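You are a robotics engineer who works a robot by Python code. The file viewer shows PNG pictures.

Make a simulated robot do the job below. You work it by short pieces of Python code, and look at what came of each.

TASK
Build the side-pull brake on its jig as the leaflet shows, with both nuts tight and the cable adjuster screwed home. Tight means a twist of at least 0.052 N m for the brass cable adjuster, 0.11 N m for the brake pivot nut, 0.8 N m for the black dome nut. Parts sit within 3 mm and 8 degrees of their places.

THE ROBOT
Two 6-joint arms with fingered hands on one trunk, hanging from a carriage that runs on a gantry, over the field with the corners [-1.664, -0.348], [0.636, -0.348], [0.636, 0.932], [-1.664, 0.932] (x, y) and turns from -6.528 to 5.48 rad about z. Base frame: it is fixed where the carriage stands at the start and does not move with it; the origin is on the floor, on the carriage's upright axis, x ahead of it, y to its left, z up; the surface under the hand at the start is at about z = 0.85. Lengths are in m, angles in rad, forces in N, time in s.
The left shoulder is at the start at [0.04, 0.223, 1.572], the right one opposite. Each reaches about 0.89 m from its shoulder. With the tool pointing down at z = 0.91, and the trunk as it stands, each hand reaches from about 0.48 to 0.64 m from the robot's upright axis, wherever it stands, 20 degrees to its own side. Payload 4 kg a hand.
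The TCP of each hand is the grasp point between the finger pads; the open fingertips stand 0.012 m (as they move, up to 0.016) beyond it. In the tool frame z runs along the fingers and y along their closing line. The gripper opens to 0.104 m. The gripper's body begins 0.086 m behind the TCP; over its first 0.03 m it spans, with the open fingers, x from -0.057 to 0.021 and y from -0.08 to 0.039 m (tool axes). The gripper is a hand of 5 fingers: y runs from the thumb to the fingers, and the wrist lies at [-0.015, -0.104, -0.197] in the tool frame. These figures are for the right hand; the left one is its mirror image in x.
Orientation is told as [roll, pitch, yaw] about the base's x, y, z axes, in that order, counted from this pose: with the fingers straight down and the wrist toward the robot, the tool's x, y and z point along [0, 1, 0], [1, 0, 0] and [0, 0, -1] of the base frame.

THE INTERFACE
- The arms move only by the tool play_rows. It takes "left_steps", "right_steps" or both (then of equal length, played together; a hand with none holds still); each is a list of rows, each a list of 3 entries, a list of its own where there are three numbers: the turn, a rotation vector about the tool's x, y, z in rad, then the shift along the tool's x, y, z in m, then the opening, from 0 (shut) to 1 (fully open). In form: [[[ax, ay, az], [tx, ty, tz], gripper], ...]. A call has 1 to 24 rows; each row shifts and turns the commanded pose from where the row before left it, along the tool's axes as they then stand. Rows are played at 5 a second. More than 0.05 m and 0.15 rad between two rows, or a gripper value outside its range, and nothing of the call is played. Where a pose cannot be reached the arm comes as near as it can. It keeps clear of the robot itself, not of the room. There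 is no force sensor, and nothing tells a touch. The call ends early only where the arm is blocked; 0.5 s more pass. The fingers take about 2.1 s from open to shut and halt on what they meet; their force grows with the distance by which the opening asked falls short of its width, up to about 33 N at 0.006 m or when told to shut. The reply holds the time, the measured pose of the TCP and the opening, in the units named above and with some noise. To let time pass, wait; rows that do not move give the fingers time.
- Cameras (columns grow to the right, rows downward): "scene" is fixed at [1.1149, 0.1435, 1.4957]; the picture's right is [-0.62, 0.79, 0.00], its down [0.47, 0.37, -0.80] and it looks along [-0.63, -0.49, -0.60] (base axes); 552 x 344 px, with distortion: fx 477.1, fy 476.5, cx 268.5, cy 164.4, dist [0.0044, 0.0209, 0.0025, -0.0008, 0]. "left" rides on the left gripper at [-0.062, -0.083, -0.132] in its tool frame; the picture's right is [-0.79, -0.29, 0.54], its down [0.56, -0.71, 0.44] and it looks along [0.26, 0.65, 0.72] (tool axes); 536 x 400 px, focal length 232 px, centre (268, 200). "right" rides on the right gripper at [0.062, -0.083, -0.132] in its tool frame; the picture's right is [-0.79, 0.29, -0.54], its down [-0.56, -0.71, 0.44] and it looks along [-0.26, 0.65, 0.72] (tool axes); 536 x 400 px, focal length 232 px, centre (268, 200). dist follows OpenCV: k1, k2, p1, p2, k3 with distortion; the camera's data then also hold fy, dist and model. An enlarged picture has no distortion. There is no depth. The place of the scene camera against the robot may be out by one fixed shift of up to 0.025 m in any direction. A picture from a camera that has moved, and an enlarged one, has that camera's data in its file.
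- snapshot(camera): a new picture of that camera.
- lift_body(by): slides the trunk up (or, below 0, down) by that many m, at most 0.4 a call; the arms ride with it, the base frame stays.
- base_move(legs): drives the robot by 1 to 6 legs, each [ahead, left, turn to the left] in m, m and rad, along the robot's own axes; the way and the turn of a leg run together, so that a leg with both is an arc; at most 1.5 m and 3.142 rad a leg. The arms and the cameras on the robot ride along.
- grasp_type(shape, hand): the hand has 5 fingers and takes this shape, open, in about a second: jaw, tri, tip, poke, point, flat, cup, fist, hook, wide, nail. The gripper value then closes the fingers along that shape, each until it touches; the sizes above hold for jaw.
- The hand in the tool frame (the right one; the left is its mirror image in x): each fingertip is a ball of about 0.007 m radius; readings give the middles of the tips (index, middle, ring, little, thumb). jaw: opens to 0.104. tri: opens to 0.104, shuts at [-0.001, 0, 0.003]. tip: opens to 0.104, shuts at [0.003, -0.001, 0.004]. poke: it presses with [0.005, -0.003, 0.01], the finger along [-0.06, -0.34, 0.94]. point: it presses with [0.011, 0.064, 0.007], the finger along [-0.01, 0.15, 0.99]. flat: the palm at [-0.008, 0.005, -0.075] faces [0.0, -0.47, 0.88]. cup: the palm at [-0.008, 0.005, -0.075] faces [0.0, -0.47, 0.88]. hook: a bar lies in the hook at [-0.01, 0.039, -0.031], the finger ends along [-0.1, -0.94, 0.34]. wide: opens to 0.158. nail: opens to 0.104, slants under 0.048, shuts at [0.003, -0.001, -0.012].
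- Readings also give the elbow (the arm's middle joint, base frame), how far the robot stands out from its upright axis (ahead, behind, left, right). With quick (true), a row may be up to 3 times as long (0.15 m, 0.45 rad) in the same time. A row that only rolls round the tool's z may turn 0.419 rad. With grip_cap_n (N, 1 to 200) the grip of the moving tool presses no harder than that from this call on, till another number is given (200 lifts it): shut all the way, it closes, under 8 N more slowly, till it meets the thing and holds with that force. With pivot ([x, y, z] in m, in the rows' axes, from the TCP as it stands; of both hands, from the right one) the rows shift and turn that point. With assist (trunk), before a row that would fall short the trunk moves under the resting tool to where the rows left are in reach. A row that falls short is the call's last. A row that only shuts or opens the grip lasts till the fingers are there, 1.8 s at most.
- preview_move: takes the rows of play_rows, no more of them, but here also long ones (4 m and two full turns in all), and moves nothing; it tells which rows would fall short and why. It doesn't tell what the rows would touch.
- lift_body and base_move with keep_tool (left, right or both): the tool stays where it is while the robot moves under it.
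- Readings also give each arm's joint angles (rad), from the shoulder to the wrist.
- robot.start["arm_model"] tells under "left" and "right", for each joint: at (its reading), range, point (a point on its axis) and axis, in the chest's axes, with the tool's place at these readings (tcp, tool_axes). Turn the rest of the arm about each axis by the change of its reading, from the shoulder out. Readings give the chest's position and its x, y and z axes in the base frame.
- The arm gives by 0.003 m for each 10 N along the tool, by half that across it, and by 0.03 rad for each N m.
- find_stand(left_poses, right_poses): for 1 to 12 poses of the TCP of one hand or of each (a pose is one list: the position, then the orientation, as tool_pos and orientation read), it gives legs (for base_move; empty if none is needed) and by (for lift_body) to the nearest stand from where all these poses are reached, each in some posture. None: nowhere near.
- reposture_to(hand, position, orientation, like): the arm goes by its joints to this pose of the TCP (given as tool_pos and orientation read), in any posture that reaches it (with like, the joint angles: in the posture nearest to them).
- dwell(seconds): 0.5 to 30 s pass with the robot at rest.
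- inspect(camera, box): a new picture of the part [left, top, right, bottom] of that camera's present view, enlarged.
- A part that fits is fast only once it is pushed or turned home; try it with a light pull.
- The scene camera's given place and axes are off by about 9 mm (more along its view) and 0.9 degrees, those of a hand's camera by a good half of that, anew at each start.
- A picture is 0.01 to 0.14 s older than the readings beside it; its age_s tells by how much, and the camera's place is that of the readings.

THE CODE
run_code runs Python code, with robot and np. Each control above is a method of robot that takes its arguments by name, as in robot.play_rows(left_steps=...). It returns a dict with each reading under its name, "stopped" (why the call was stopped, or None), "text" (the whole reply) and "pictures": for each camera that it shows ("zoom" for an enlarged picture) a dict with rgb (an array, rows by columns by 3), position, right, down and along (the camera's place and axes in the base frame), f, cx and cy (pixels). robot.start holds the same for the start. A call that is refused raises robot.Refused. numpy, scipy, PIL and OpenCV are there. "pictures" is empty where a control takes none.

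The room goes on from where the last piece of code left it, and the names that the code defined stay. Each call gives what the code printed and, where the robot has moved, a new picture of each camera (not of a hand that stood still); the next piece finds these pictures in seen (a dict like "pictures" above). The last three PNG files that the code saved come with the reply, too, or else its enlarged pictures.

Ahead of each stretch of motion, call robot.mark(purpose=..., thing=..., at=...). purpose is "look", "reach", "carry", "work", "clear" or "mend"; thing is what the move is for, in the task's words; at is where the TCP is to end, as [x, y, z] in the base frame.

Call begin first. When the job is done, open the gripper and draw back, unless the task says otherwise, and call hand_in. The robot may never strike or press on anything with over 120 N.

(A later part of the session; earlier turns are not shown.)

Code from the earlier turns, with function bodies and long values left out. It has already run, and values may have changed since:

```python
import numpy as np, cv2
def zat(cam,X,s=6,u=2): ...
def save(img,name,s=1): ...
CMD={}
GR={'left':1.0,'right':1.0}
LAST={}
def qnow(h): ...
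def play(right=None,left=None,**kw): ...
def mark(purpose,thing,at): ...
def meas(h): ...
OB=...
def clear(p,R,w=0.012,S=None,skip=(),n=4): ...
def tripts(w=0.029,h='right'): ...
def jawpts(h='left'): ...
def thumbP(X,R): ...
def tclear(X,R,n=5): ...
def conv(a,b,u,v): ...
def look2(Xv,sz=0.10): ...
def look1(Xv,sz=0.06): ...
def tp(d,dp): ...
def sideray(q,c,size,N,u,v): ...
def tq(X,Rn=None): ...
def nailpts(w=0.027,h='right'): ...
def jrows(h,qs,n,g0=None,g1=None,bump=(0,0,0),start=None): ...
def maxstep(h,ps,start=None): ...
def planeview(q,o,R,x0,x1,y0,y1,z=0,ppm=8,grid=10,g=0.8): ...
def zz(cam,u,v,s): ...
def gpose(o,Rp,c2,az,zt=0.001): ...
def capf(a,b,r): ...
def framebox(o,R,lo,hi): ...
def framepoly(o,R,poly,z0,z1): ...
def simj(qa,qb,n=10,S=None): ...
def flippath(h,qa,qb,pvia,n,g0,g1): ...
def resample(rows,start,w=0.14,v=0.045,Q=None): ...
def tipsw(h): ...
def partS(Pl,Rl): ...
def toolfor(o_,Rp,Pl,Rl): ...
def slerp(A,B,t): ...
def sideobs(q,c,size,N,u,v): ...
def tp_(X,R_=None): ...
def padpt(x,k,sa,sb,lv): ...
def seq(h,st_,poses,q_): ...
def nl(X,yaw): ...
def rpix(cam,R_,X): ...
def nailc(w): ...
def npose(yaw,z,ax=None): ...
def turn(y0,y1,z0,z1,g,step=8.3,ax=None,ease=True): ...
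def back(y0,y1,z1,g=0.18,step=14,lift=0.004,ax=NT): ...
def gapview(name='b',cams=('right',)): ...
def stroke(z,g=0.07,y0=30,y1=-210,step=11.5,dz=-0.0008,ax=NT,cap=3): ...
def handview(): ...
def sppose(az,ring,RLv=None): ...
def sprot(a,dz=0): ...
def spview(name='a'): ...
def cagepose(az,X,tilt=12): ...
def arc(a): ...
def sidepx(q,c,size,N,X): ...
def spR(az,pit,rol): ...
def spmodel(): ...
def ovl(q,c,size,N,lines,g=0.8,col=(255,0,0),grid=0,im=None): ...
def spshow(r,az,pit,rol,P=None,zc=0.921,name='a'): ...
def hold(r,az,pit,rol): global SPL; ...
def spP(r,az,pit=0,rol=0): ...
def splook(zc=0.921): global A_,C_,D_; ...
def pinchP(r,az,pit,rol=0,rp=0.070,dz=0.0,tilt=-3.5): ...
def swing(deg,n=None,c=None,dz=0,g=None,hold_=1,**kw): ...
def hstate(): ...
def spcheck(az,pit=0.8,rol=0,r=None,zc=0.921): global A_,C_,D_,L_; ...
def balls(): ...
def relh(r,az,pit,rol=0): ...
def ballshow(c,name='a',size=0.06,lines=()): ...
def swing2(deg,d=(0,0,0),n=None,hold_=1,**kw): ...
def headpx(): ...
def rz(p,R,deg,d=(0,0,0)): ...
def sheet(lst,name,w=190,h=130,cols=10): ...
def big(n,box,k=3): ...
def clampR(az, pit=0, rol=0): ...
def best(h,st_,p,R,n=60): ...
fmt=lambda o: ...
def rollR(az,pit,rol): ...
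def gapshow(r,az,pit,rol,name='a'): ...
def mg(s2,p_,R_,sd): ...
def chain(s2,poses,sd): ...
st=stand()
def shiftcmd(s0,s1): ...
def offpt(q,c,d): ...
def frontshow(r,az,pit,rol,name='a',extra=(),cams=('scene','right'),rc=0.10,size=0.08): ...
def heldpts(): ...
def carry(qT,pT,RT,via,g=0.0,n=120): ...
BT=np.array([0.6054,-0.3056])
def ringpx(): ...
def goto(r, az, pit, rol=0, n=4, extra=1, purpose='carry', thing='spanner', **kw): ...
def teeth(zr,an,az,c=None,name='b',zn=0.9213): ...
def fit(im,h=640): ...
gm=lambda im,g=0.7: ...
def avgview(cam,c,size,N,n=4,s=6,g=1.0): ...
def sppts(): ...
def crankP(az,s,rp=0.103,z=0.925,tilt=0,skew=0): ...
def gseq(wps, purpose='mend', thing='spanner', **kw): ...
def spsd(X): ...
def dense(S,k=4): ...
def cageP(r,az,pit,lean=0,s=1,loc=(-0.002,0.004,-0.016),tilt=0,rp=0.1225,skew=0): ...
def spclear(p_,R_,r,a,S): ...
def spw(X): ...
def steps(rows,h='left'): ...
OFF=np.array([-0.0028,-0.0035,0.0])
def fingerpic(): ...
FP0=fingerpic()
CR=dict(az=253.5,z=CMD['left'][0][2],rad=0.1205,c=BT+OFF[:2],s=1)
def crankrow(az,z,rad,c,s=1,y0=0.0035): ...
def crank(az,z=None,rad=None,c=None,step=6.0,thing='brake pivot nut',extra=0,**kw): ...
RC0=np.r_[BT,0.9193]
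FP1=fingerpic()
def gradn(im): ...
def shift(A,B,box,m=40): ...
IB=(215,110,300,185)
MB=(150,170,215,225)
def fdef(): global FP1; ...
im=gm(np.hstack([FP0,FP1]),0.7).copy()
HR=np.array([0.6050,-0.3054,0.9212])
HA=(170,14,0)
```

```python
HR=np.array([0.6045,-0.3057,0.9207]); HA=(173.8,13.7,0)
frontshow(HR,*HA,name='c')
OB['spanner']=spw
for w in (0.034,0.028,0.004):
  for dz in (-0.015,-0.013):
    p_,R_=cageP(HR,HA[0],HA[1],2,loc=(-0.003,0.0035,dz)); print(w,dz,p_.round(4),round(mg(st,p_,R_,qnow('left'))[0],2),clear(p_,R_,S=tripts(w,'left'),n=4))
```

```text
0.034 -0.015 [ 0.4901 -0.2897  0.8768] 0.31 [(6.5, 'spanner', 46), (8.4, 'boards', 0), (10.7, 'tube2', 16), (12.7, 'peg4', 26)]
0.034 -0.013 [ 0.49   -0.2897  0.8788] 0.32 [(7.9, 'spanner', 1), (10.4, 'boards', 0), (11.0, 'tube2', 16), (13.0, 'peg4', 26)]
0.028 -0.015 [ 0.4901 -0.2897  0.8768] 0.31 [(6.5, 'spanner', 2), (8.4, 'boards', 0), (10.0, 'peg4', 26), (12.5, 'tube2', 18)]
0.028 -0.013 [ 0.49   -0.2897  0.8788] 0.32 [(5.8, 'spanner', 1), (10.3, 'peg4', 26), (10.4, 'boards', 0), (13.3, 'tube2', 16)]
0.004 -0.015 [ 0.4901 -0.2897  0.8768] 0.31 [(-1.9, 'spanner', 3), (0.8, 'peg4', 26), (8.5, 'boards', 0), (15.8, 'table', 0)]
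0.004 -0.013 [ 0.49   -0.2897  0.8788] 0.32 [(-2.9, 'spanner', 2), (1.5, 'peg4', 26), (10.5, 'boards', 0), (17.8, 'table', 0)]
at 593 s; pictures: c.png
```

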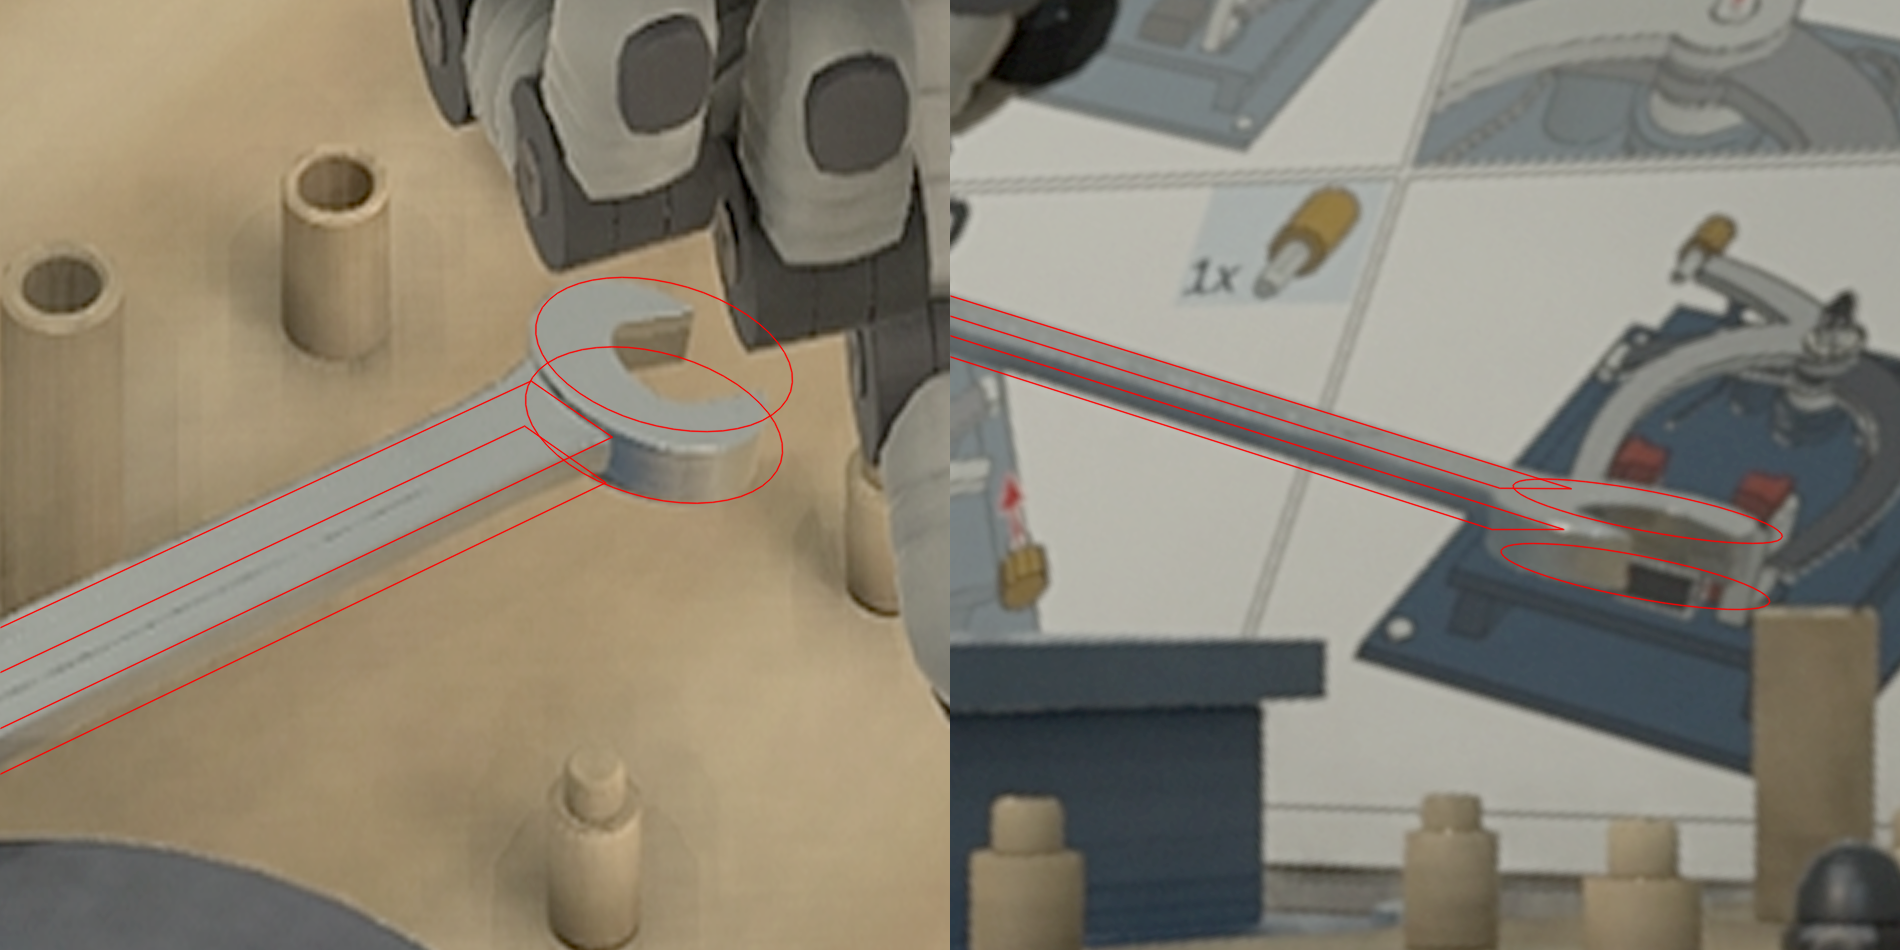

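```python
pG,RG=cageP(HR,HA[0],HA[1],2,loc=(-0.0035,0.0035,-0.0135),rp=0.122); OFF=np.array([-0.0005,-0.0015,-0.0015])
p0,R0_=CMD['left']; pd=pG+OFF; pU=pd+[0,0,0.034]
rows=[]
for t in (0.1,0.28,0.5,0.72,0.9,1.0): rows.append((p0+(pU-p0)*np.array([t,t,t**2]),slerp(R0_,RG,t),float(min(0.36,0.10+0.6*t))))
rows+= [(pU+(pd-pU)*t,RG,0.36) for t in (0.3,0.6,0.85,1,1)]
print(steps(rows),[clear(p_,R_,S=tripts(g*0.104,'left'),n=1)[0][:2] for p_,R_,g in rows])
mark('mend','spanner',pd); play(left=rows,grip_cap_n=10)
frontshow(HR,*HA,name='c',extra=balls(),rc=0.115,size=0.09); relh(HR,*HA); save(gm(fit(fingerpic(),800),0.7),'b')
```

```text
(np.float64(0.017527365746852264), np.float64(0.14917148518456413)) [(30.1, 'darkarm'), (28.1, 'spanner'), (14.3, 'spanner'), (9.6, 'spanner'), (9.0, 'spanner'), (10.7, 'spanner'), (5.7, 'spanner'), (5.8, 'spanner'), (9.2, 'spanner'), (6.7, 'spanner'), (6.7, 'spanner')]
left t=595.8 pos [ 0.4906 -0.2908  0.8795] rpy [  2.    0.1 -96. ] w 0.0371 err mm [0.1 0.5 2.6] deg [ 0.05 -0.01  0.18] q [-0.15  0.15  1.61  0.03 -0.83  0.14] zc 1.4733
idx,mid,thumb in spanner frame (mm)
 [[130.5  23.  -14.8]
 [112.3  23.8 -19. ]
 [121.4 -29.8 -14.9]] 0.0371
at 596 s; pictures: scene, left, c.png, b.png
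```

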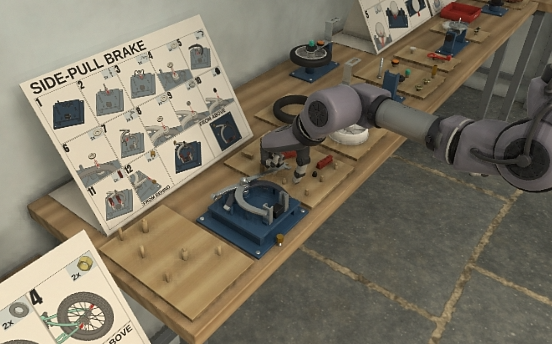

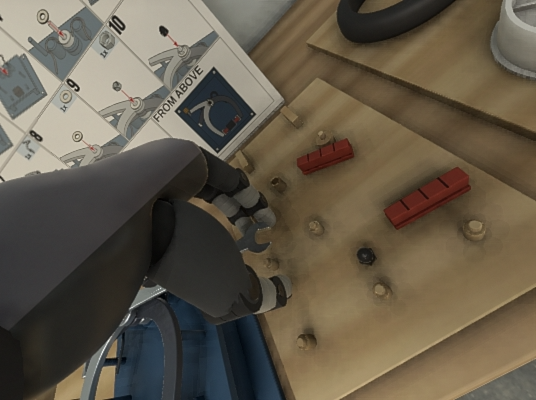

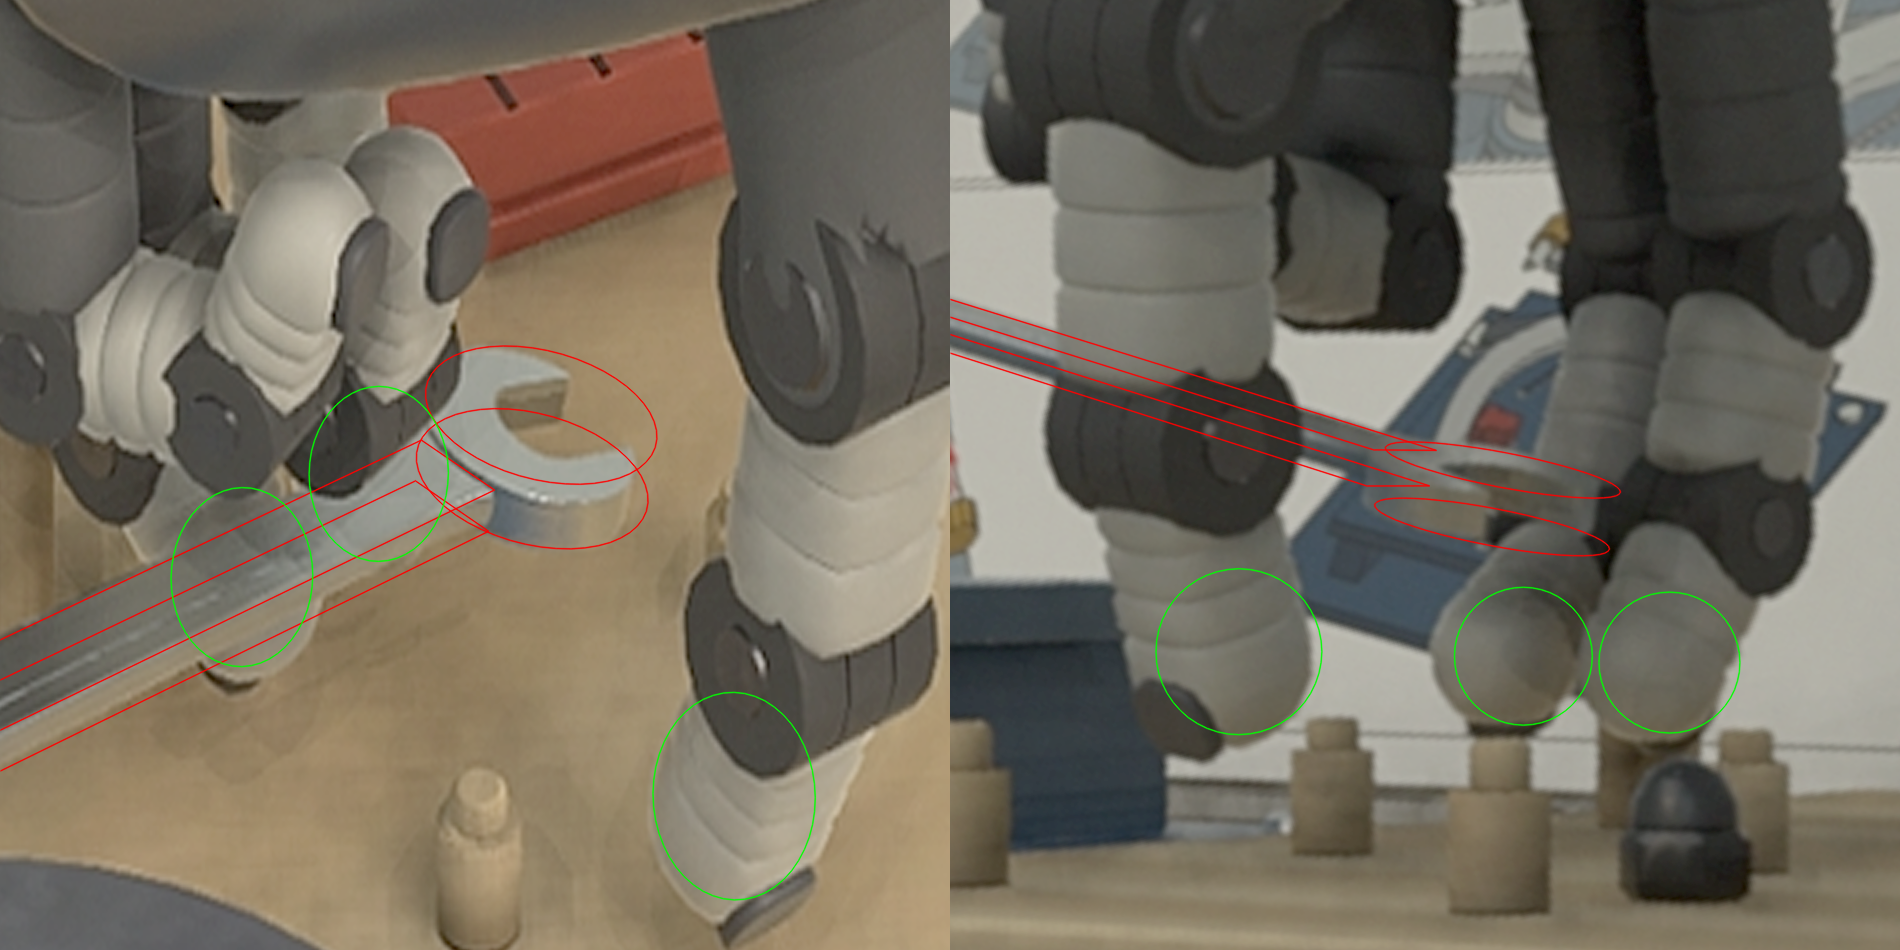

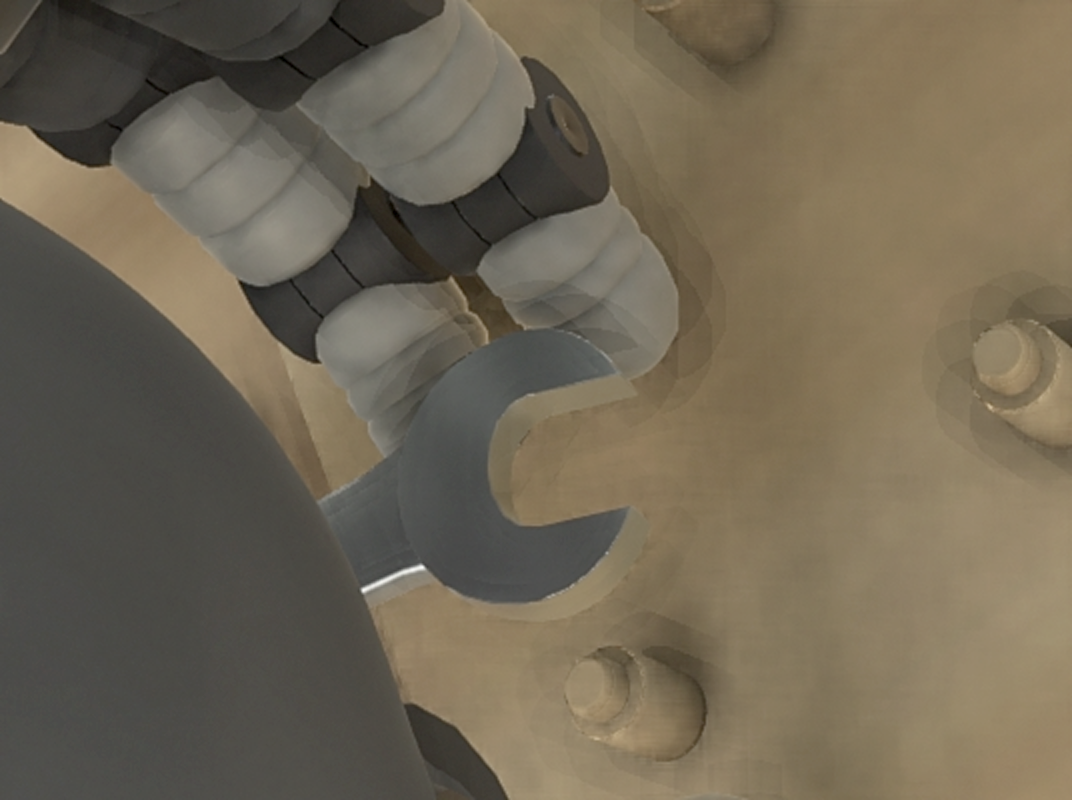

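```python
p,R=CMD['left']; mark('mend','spanner',p); play(left=[(p,R,0.07)])
print([LAST['left_fingertips'][i] for i in (0,1,4)]); FPe=fingerpic()
rows=[]; LOC=(-0.0035,0.0035,-0.011)
for t in (0.12,0.3,0.5,0.7,0.88,1,1):
    p_,R_=cageP(HR+(RC0-HR)*t,HA[0],HA[1]-16*t,2*(1-t),loc=LOC,rp=0.122); rows.append((p_+OFF+[0,0,-0.0025*(1-t)],R_,0.07))
mark('work','brake pivot nut',rows[-1][0]); play(left=rows); print([LAST['left_fingertips'][i] for i in (0,1,4)])
FP0=fingerpic(); save(gm(np.hstack([fit(FPe,700),fit(FP0,700)]),0.7),'b'); print(shift(FPe,FP0,IB),shift(FPe,FP0,MB))
A_=zat('scene',np.r_[BT,0.921],6,2); C_=zat('right',np.r_[BT,0.921],6,2); D_=zat('right',RC0+spR(HA[0],0,0)[:,0]*0.06,3,2); spshow(RC0,HA[0],-2.3,0)
frontshow(RC0,HA[0],-2.3,0,name='c',extra=balls(),rc=0.115,size=0.09)
```

```text
left t=597.3 pos [ 0.4906 -0.2909  0.8797] rpy [  2.   0. -96.] w 0.0091 err mm [0.1 0.5 2.7] deg [ 0.04 -0.02  0.18] q [-0.15  0.15  1.61  0.03 -0.83  0.14] zc 1.4733
[[-0.0055, 0.0072, 0.0021], [0.01, 0.0058, 0.0018], [0.0, -0.0048, -0.0006]]
left t=599.0 pos [ 0.4893 -0.2891  0.9146] rpy [ -0.1  -0.2 -96.1] w 0.0035 err mm [1.8 1.7 2.9] deg [-0.15  0.1   0.15] q [-0.17  0.18  1.74  0.09 -0.93  0.16] zc 1.4733
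[[-0.006, 0.0074, 0.0042], [0.0102, 0.0083, 0.0032], [-0.0007, -0.0103, 0.0035]]
(4.0, 9.4, 0.84) (-0.5, -6.5, 0.47)
at 599 s; pictures: scene, left, b.png, a.png, c.png
```

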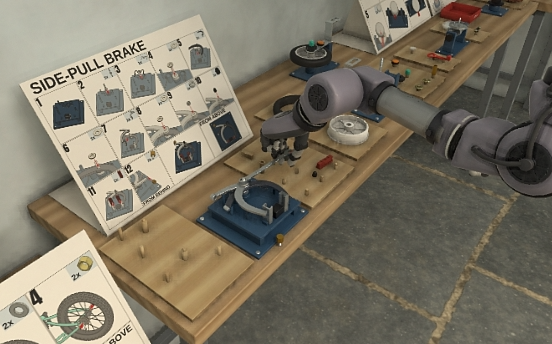

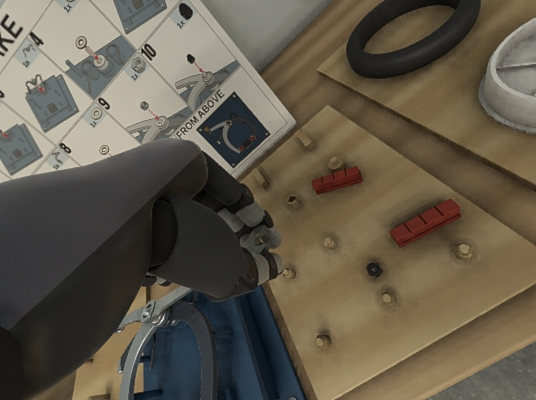

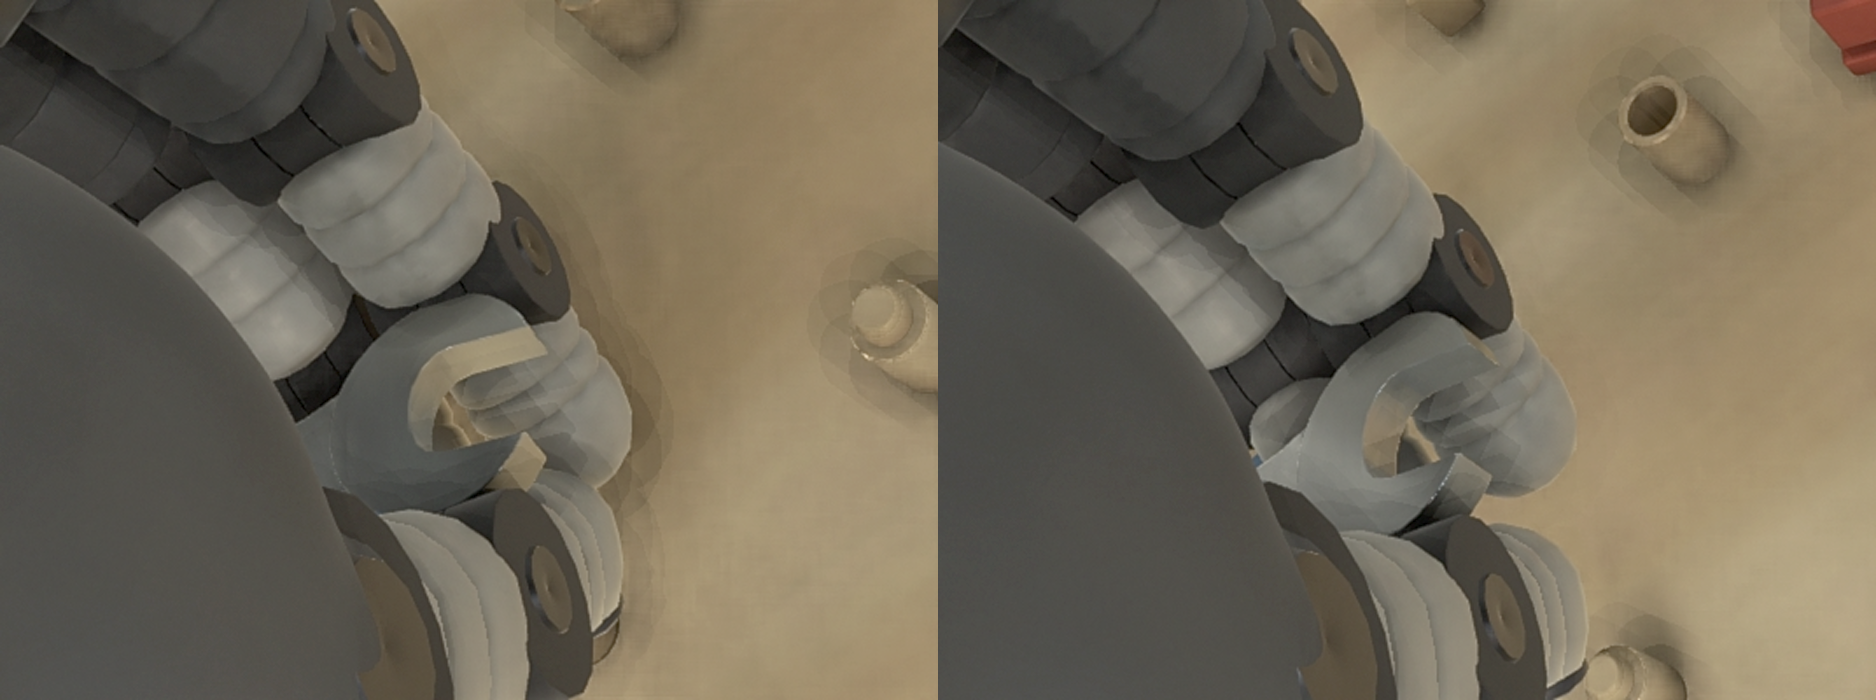

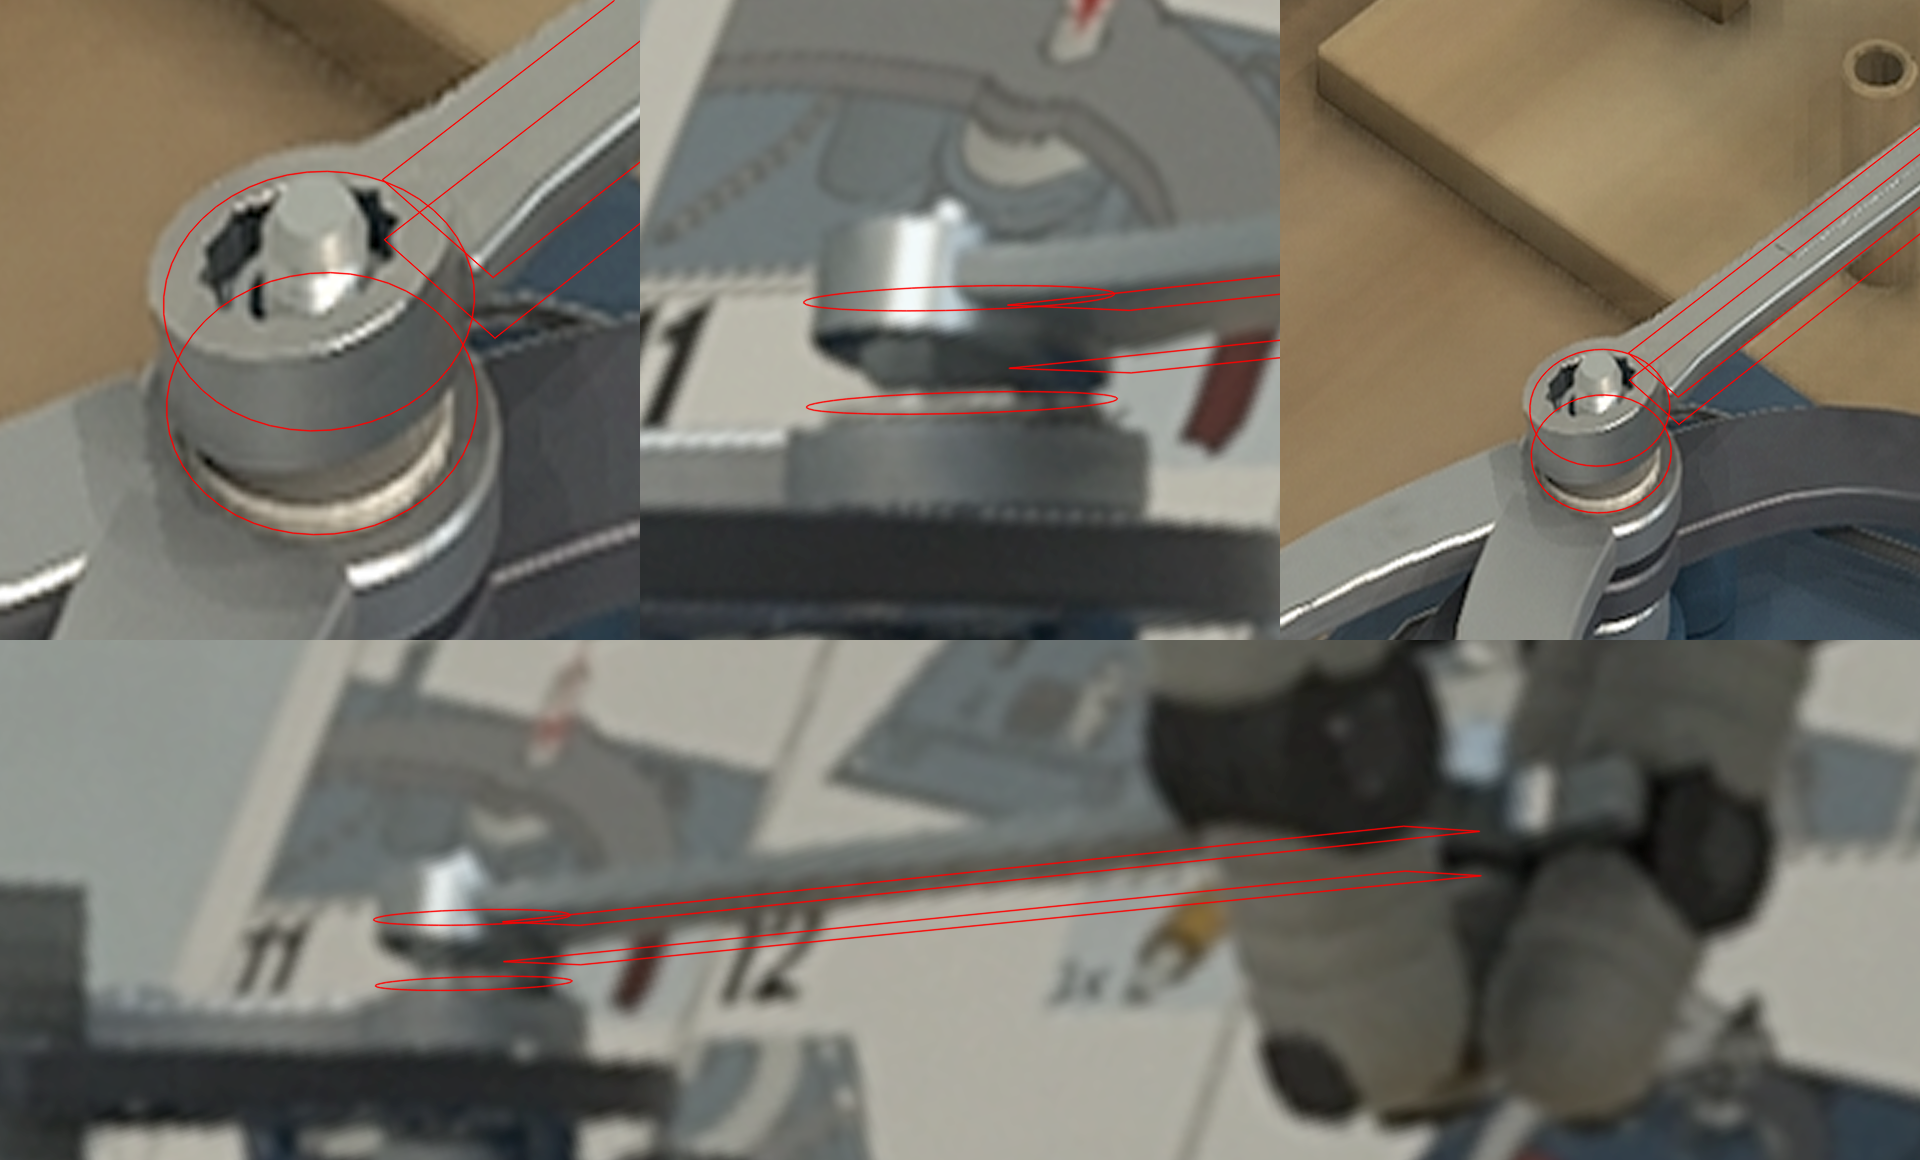

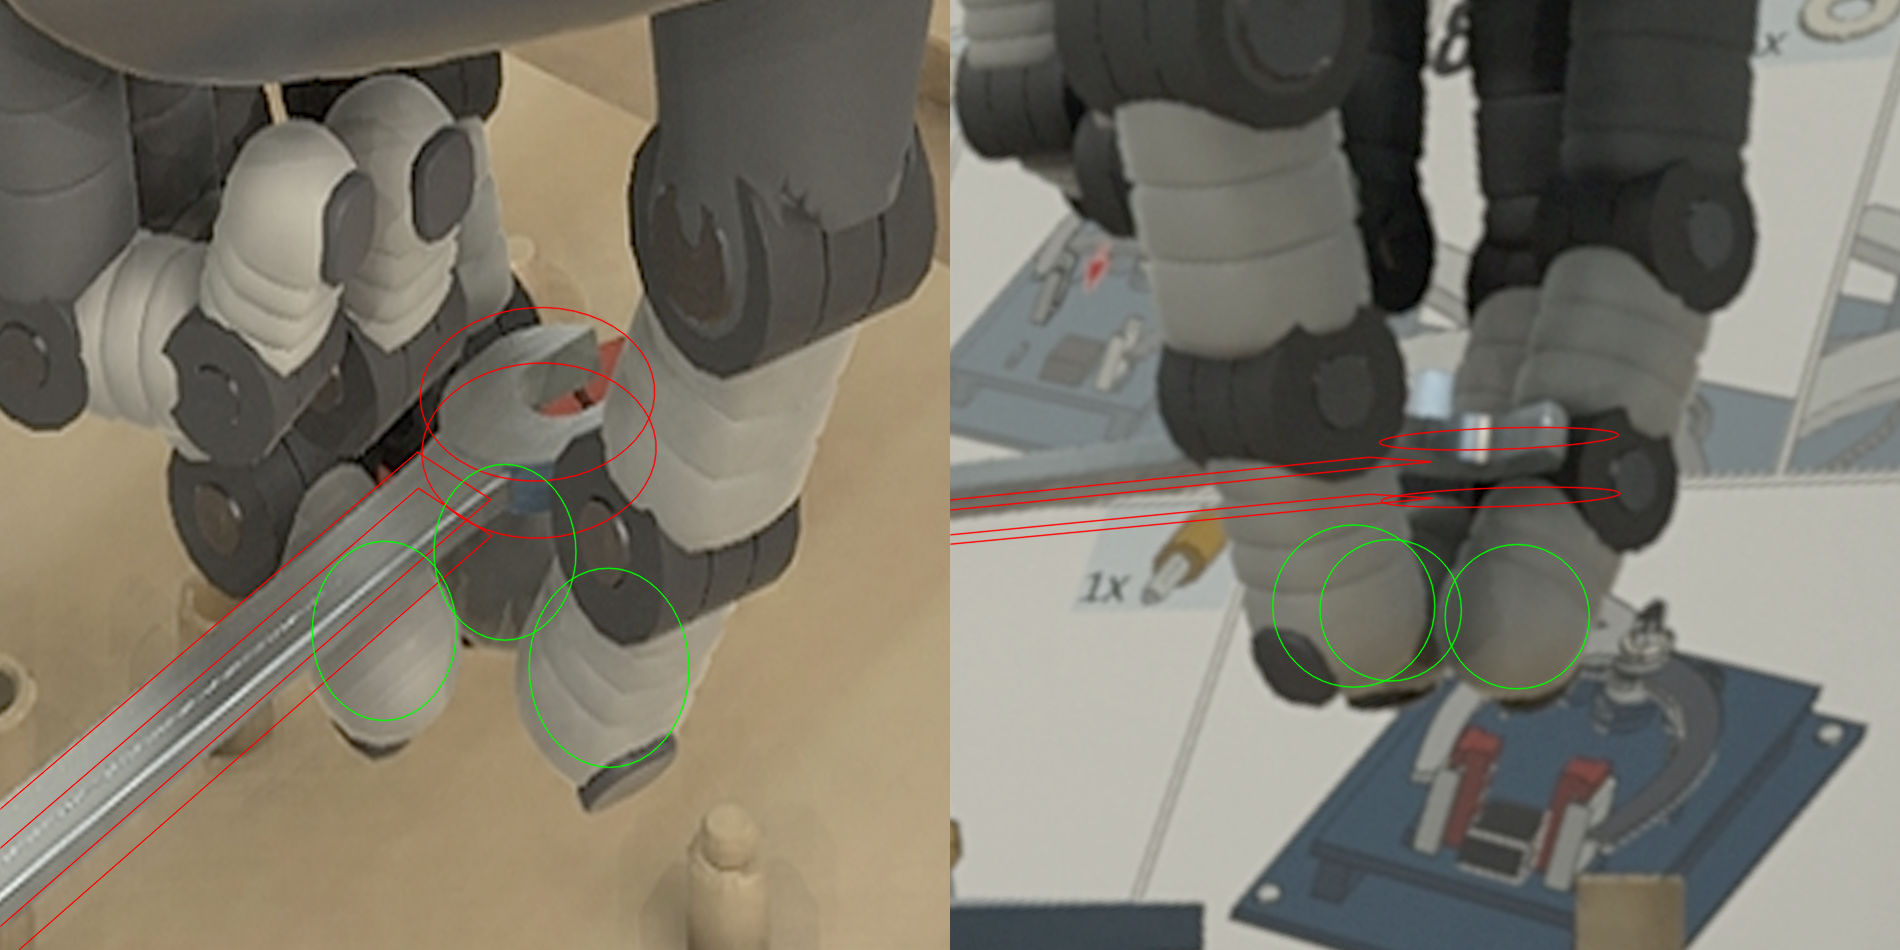

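```python
save(gapview(cams=('right','scene')),'a')
```

```text
at 599 s; pictures: a.png
```

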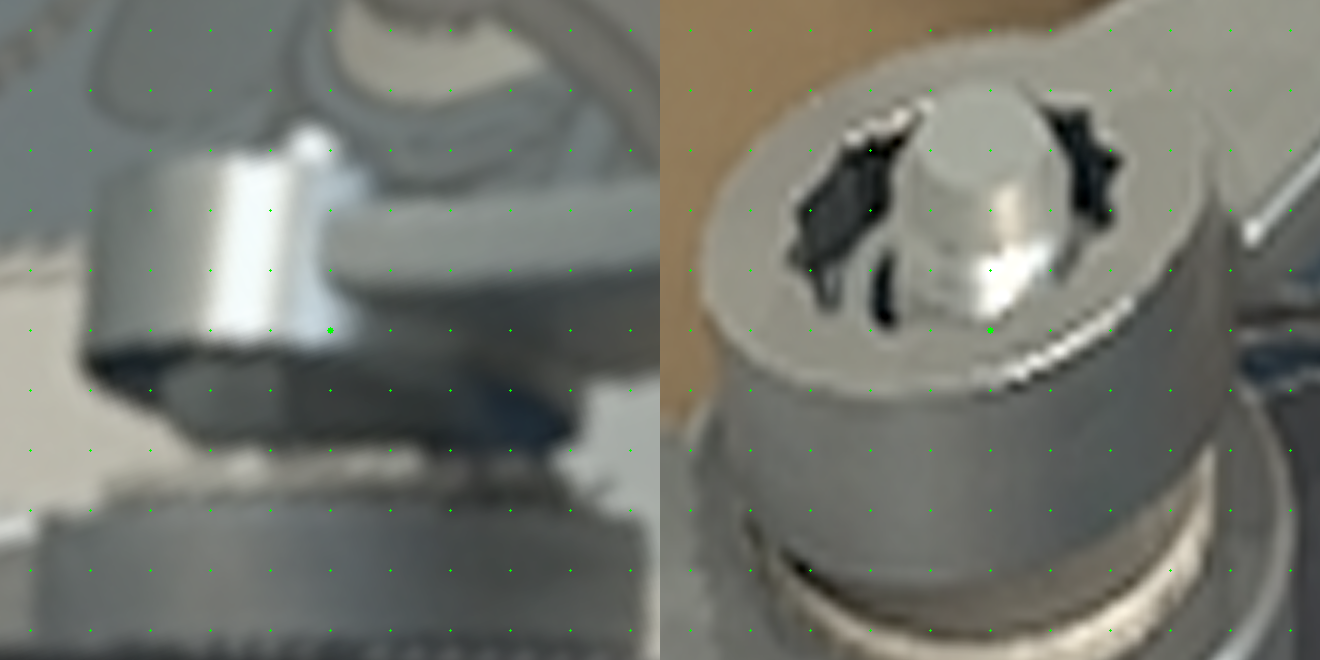

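```python
p,R=CMD['left']; mark('work','brake pivot nut',p); play(left=[(p,R,0.10),(p+[0,0,0.001],R,0.10),(p+[0,0,0.001],R,0.10)])
print([LAST['left_fingertips'][i] for i in (0,1,4)])
FP0=fingerpic(); save(gm(fit(FP0,700),0.7),'b')
def ringlook(az,pit,r=None,rol=0):
    global A_,C_,D_
    r=RC0 if r is None else r
    A_=zat('scene',np.r_[BT,r[2]+0.0017],6,2); C_=zat('right',np.r_[BT,r[2]+0.0017],6,2); D_=zat('right',r+spR(az,0,0)[:,0]*0.06,3,2); spshow(r,az,pit,rol,zc=r[2]+0.0017)
ringlook(HA[0],-2.3); frontshow(RC0,HA[0],-2.3,0,name='c',extra=balls(),rc=0.115,size=0.09)
```

```text
left t=600.7 pos [ 0.4884 -0.2895  0.9148] rpy [ -0.1  -0.1 -96.1] w 0.0116 err mm [0.8 1.3 2.1] deg [-0.05  0.07  0.08] q [-0.17  0.18  1.75  0.09 -0.93  0.16] zc 1.4733
[[-0.0071, 0.0141, 0.0049], [0.0106, 0.0125, 0.0037], [0.001, -0.0157, 0.0026]]
at 602 s; pictures: scene, left, b.png, a.png, c.png
```

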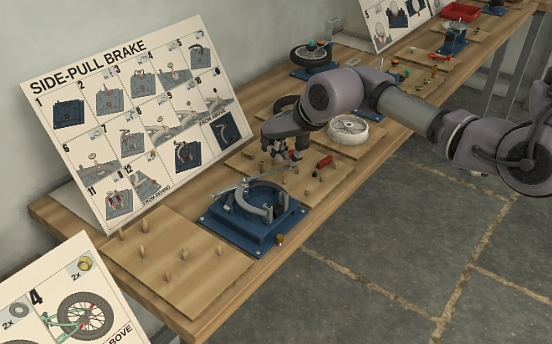

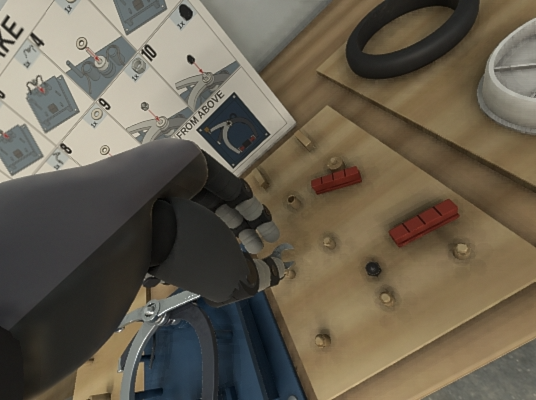

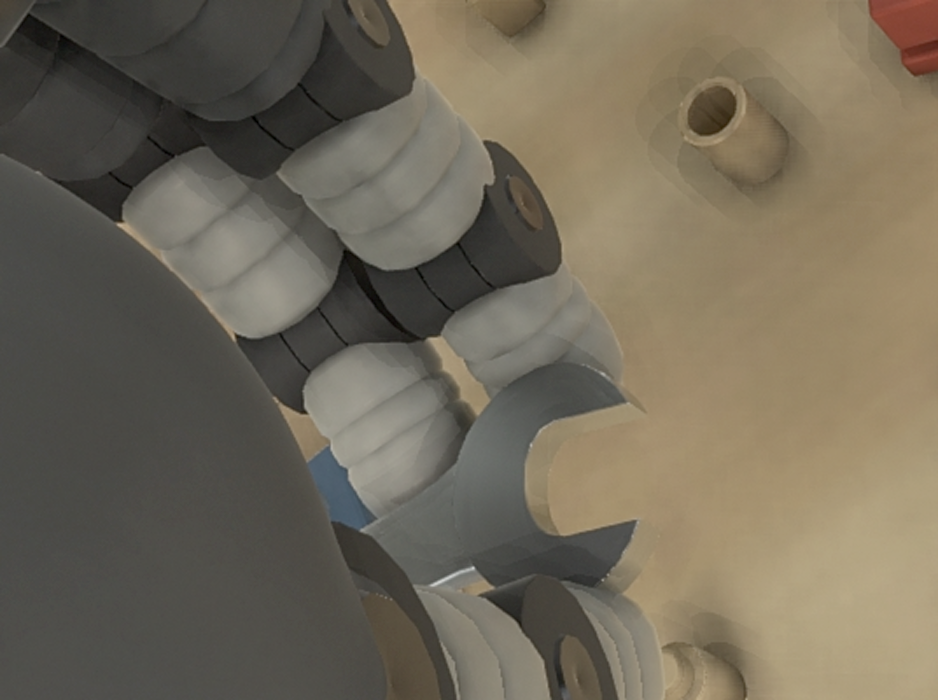

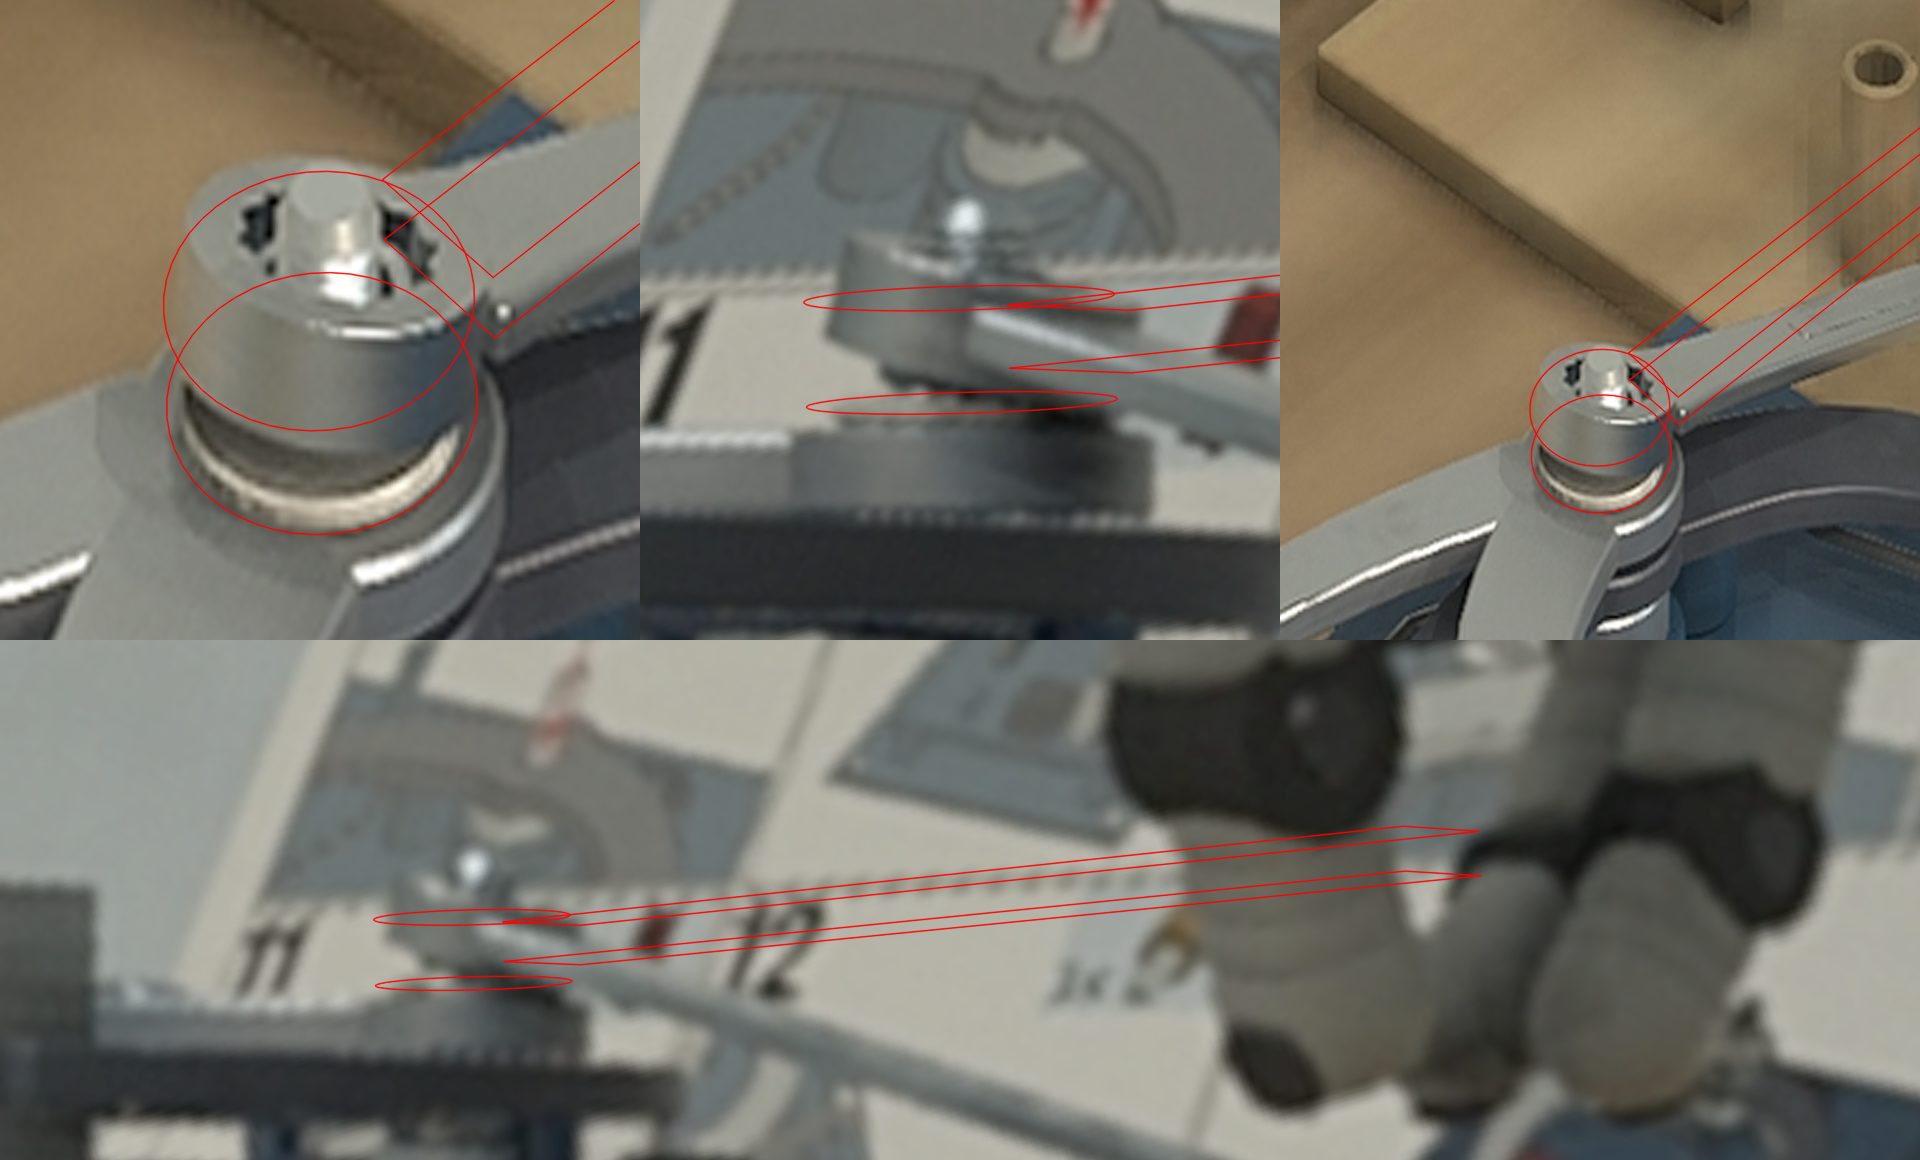

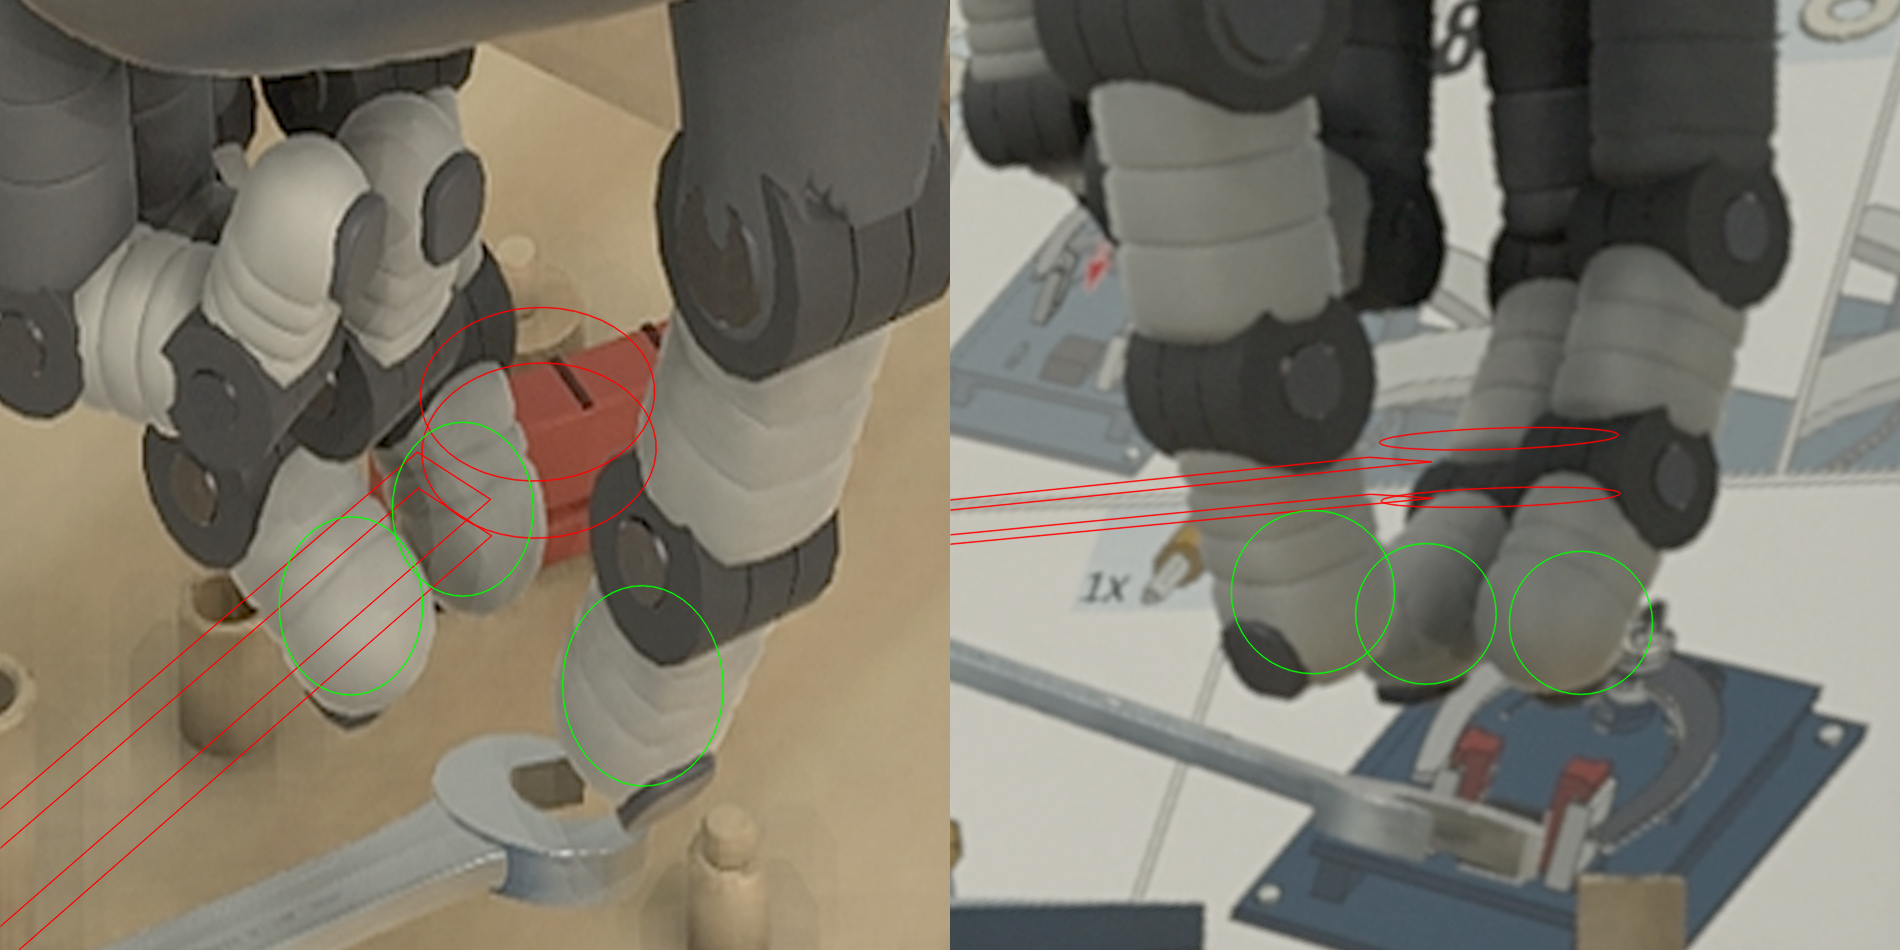

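```python
HR=np.array([0.6046,-0.3057,0.9213]); HA=(172.0,15.2,0)
frontshow(HR,*HA,name='c')
for w in (0.034,0.011):
  for dz in (-0.0165,):
    p_,R_=cageP(HR,HA[0],HA[1],3,loc=(-0.003,0.0035,dz),rp=0.122); print(w,dz,p_.round(4),round(mg(st,p_,R_,qnow('left'))[0],2),clear(p_,R_,S=tripts(w,'left'),n=4))
```

```text
0.034 -0.0165 [ 0.4923 -0.2864  0.873 ] 0.32 [(4.5, 'boards', 0), (4.8, 'spanner', 46), (11.8, 'table', 0), (12.0, 'tube2', 18)]
0.011 -0.0165 [ 0.4923 -0.2864  0.873 ] 0.32 [(1.2, 'spanner', 3), (1.5, 'peg4', 13), (4.6, 'boards', 0), (11.9, 'table', 0)]
at 602 s; pictures: c.png
```

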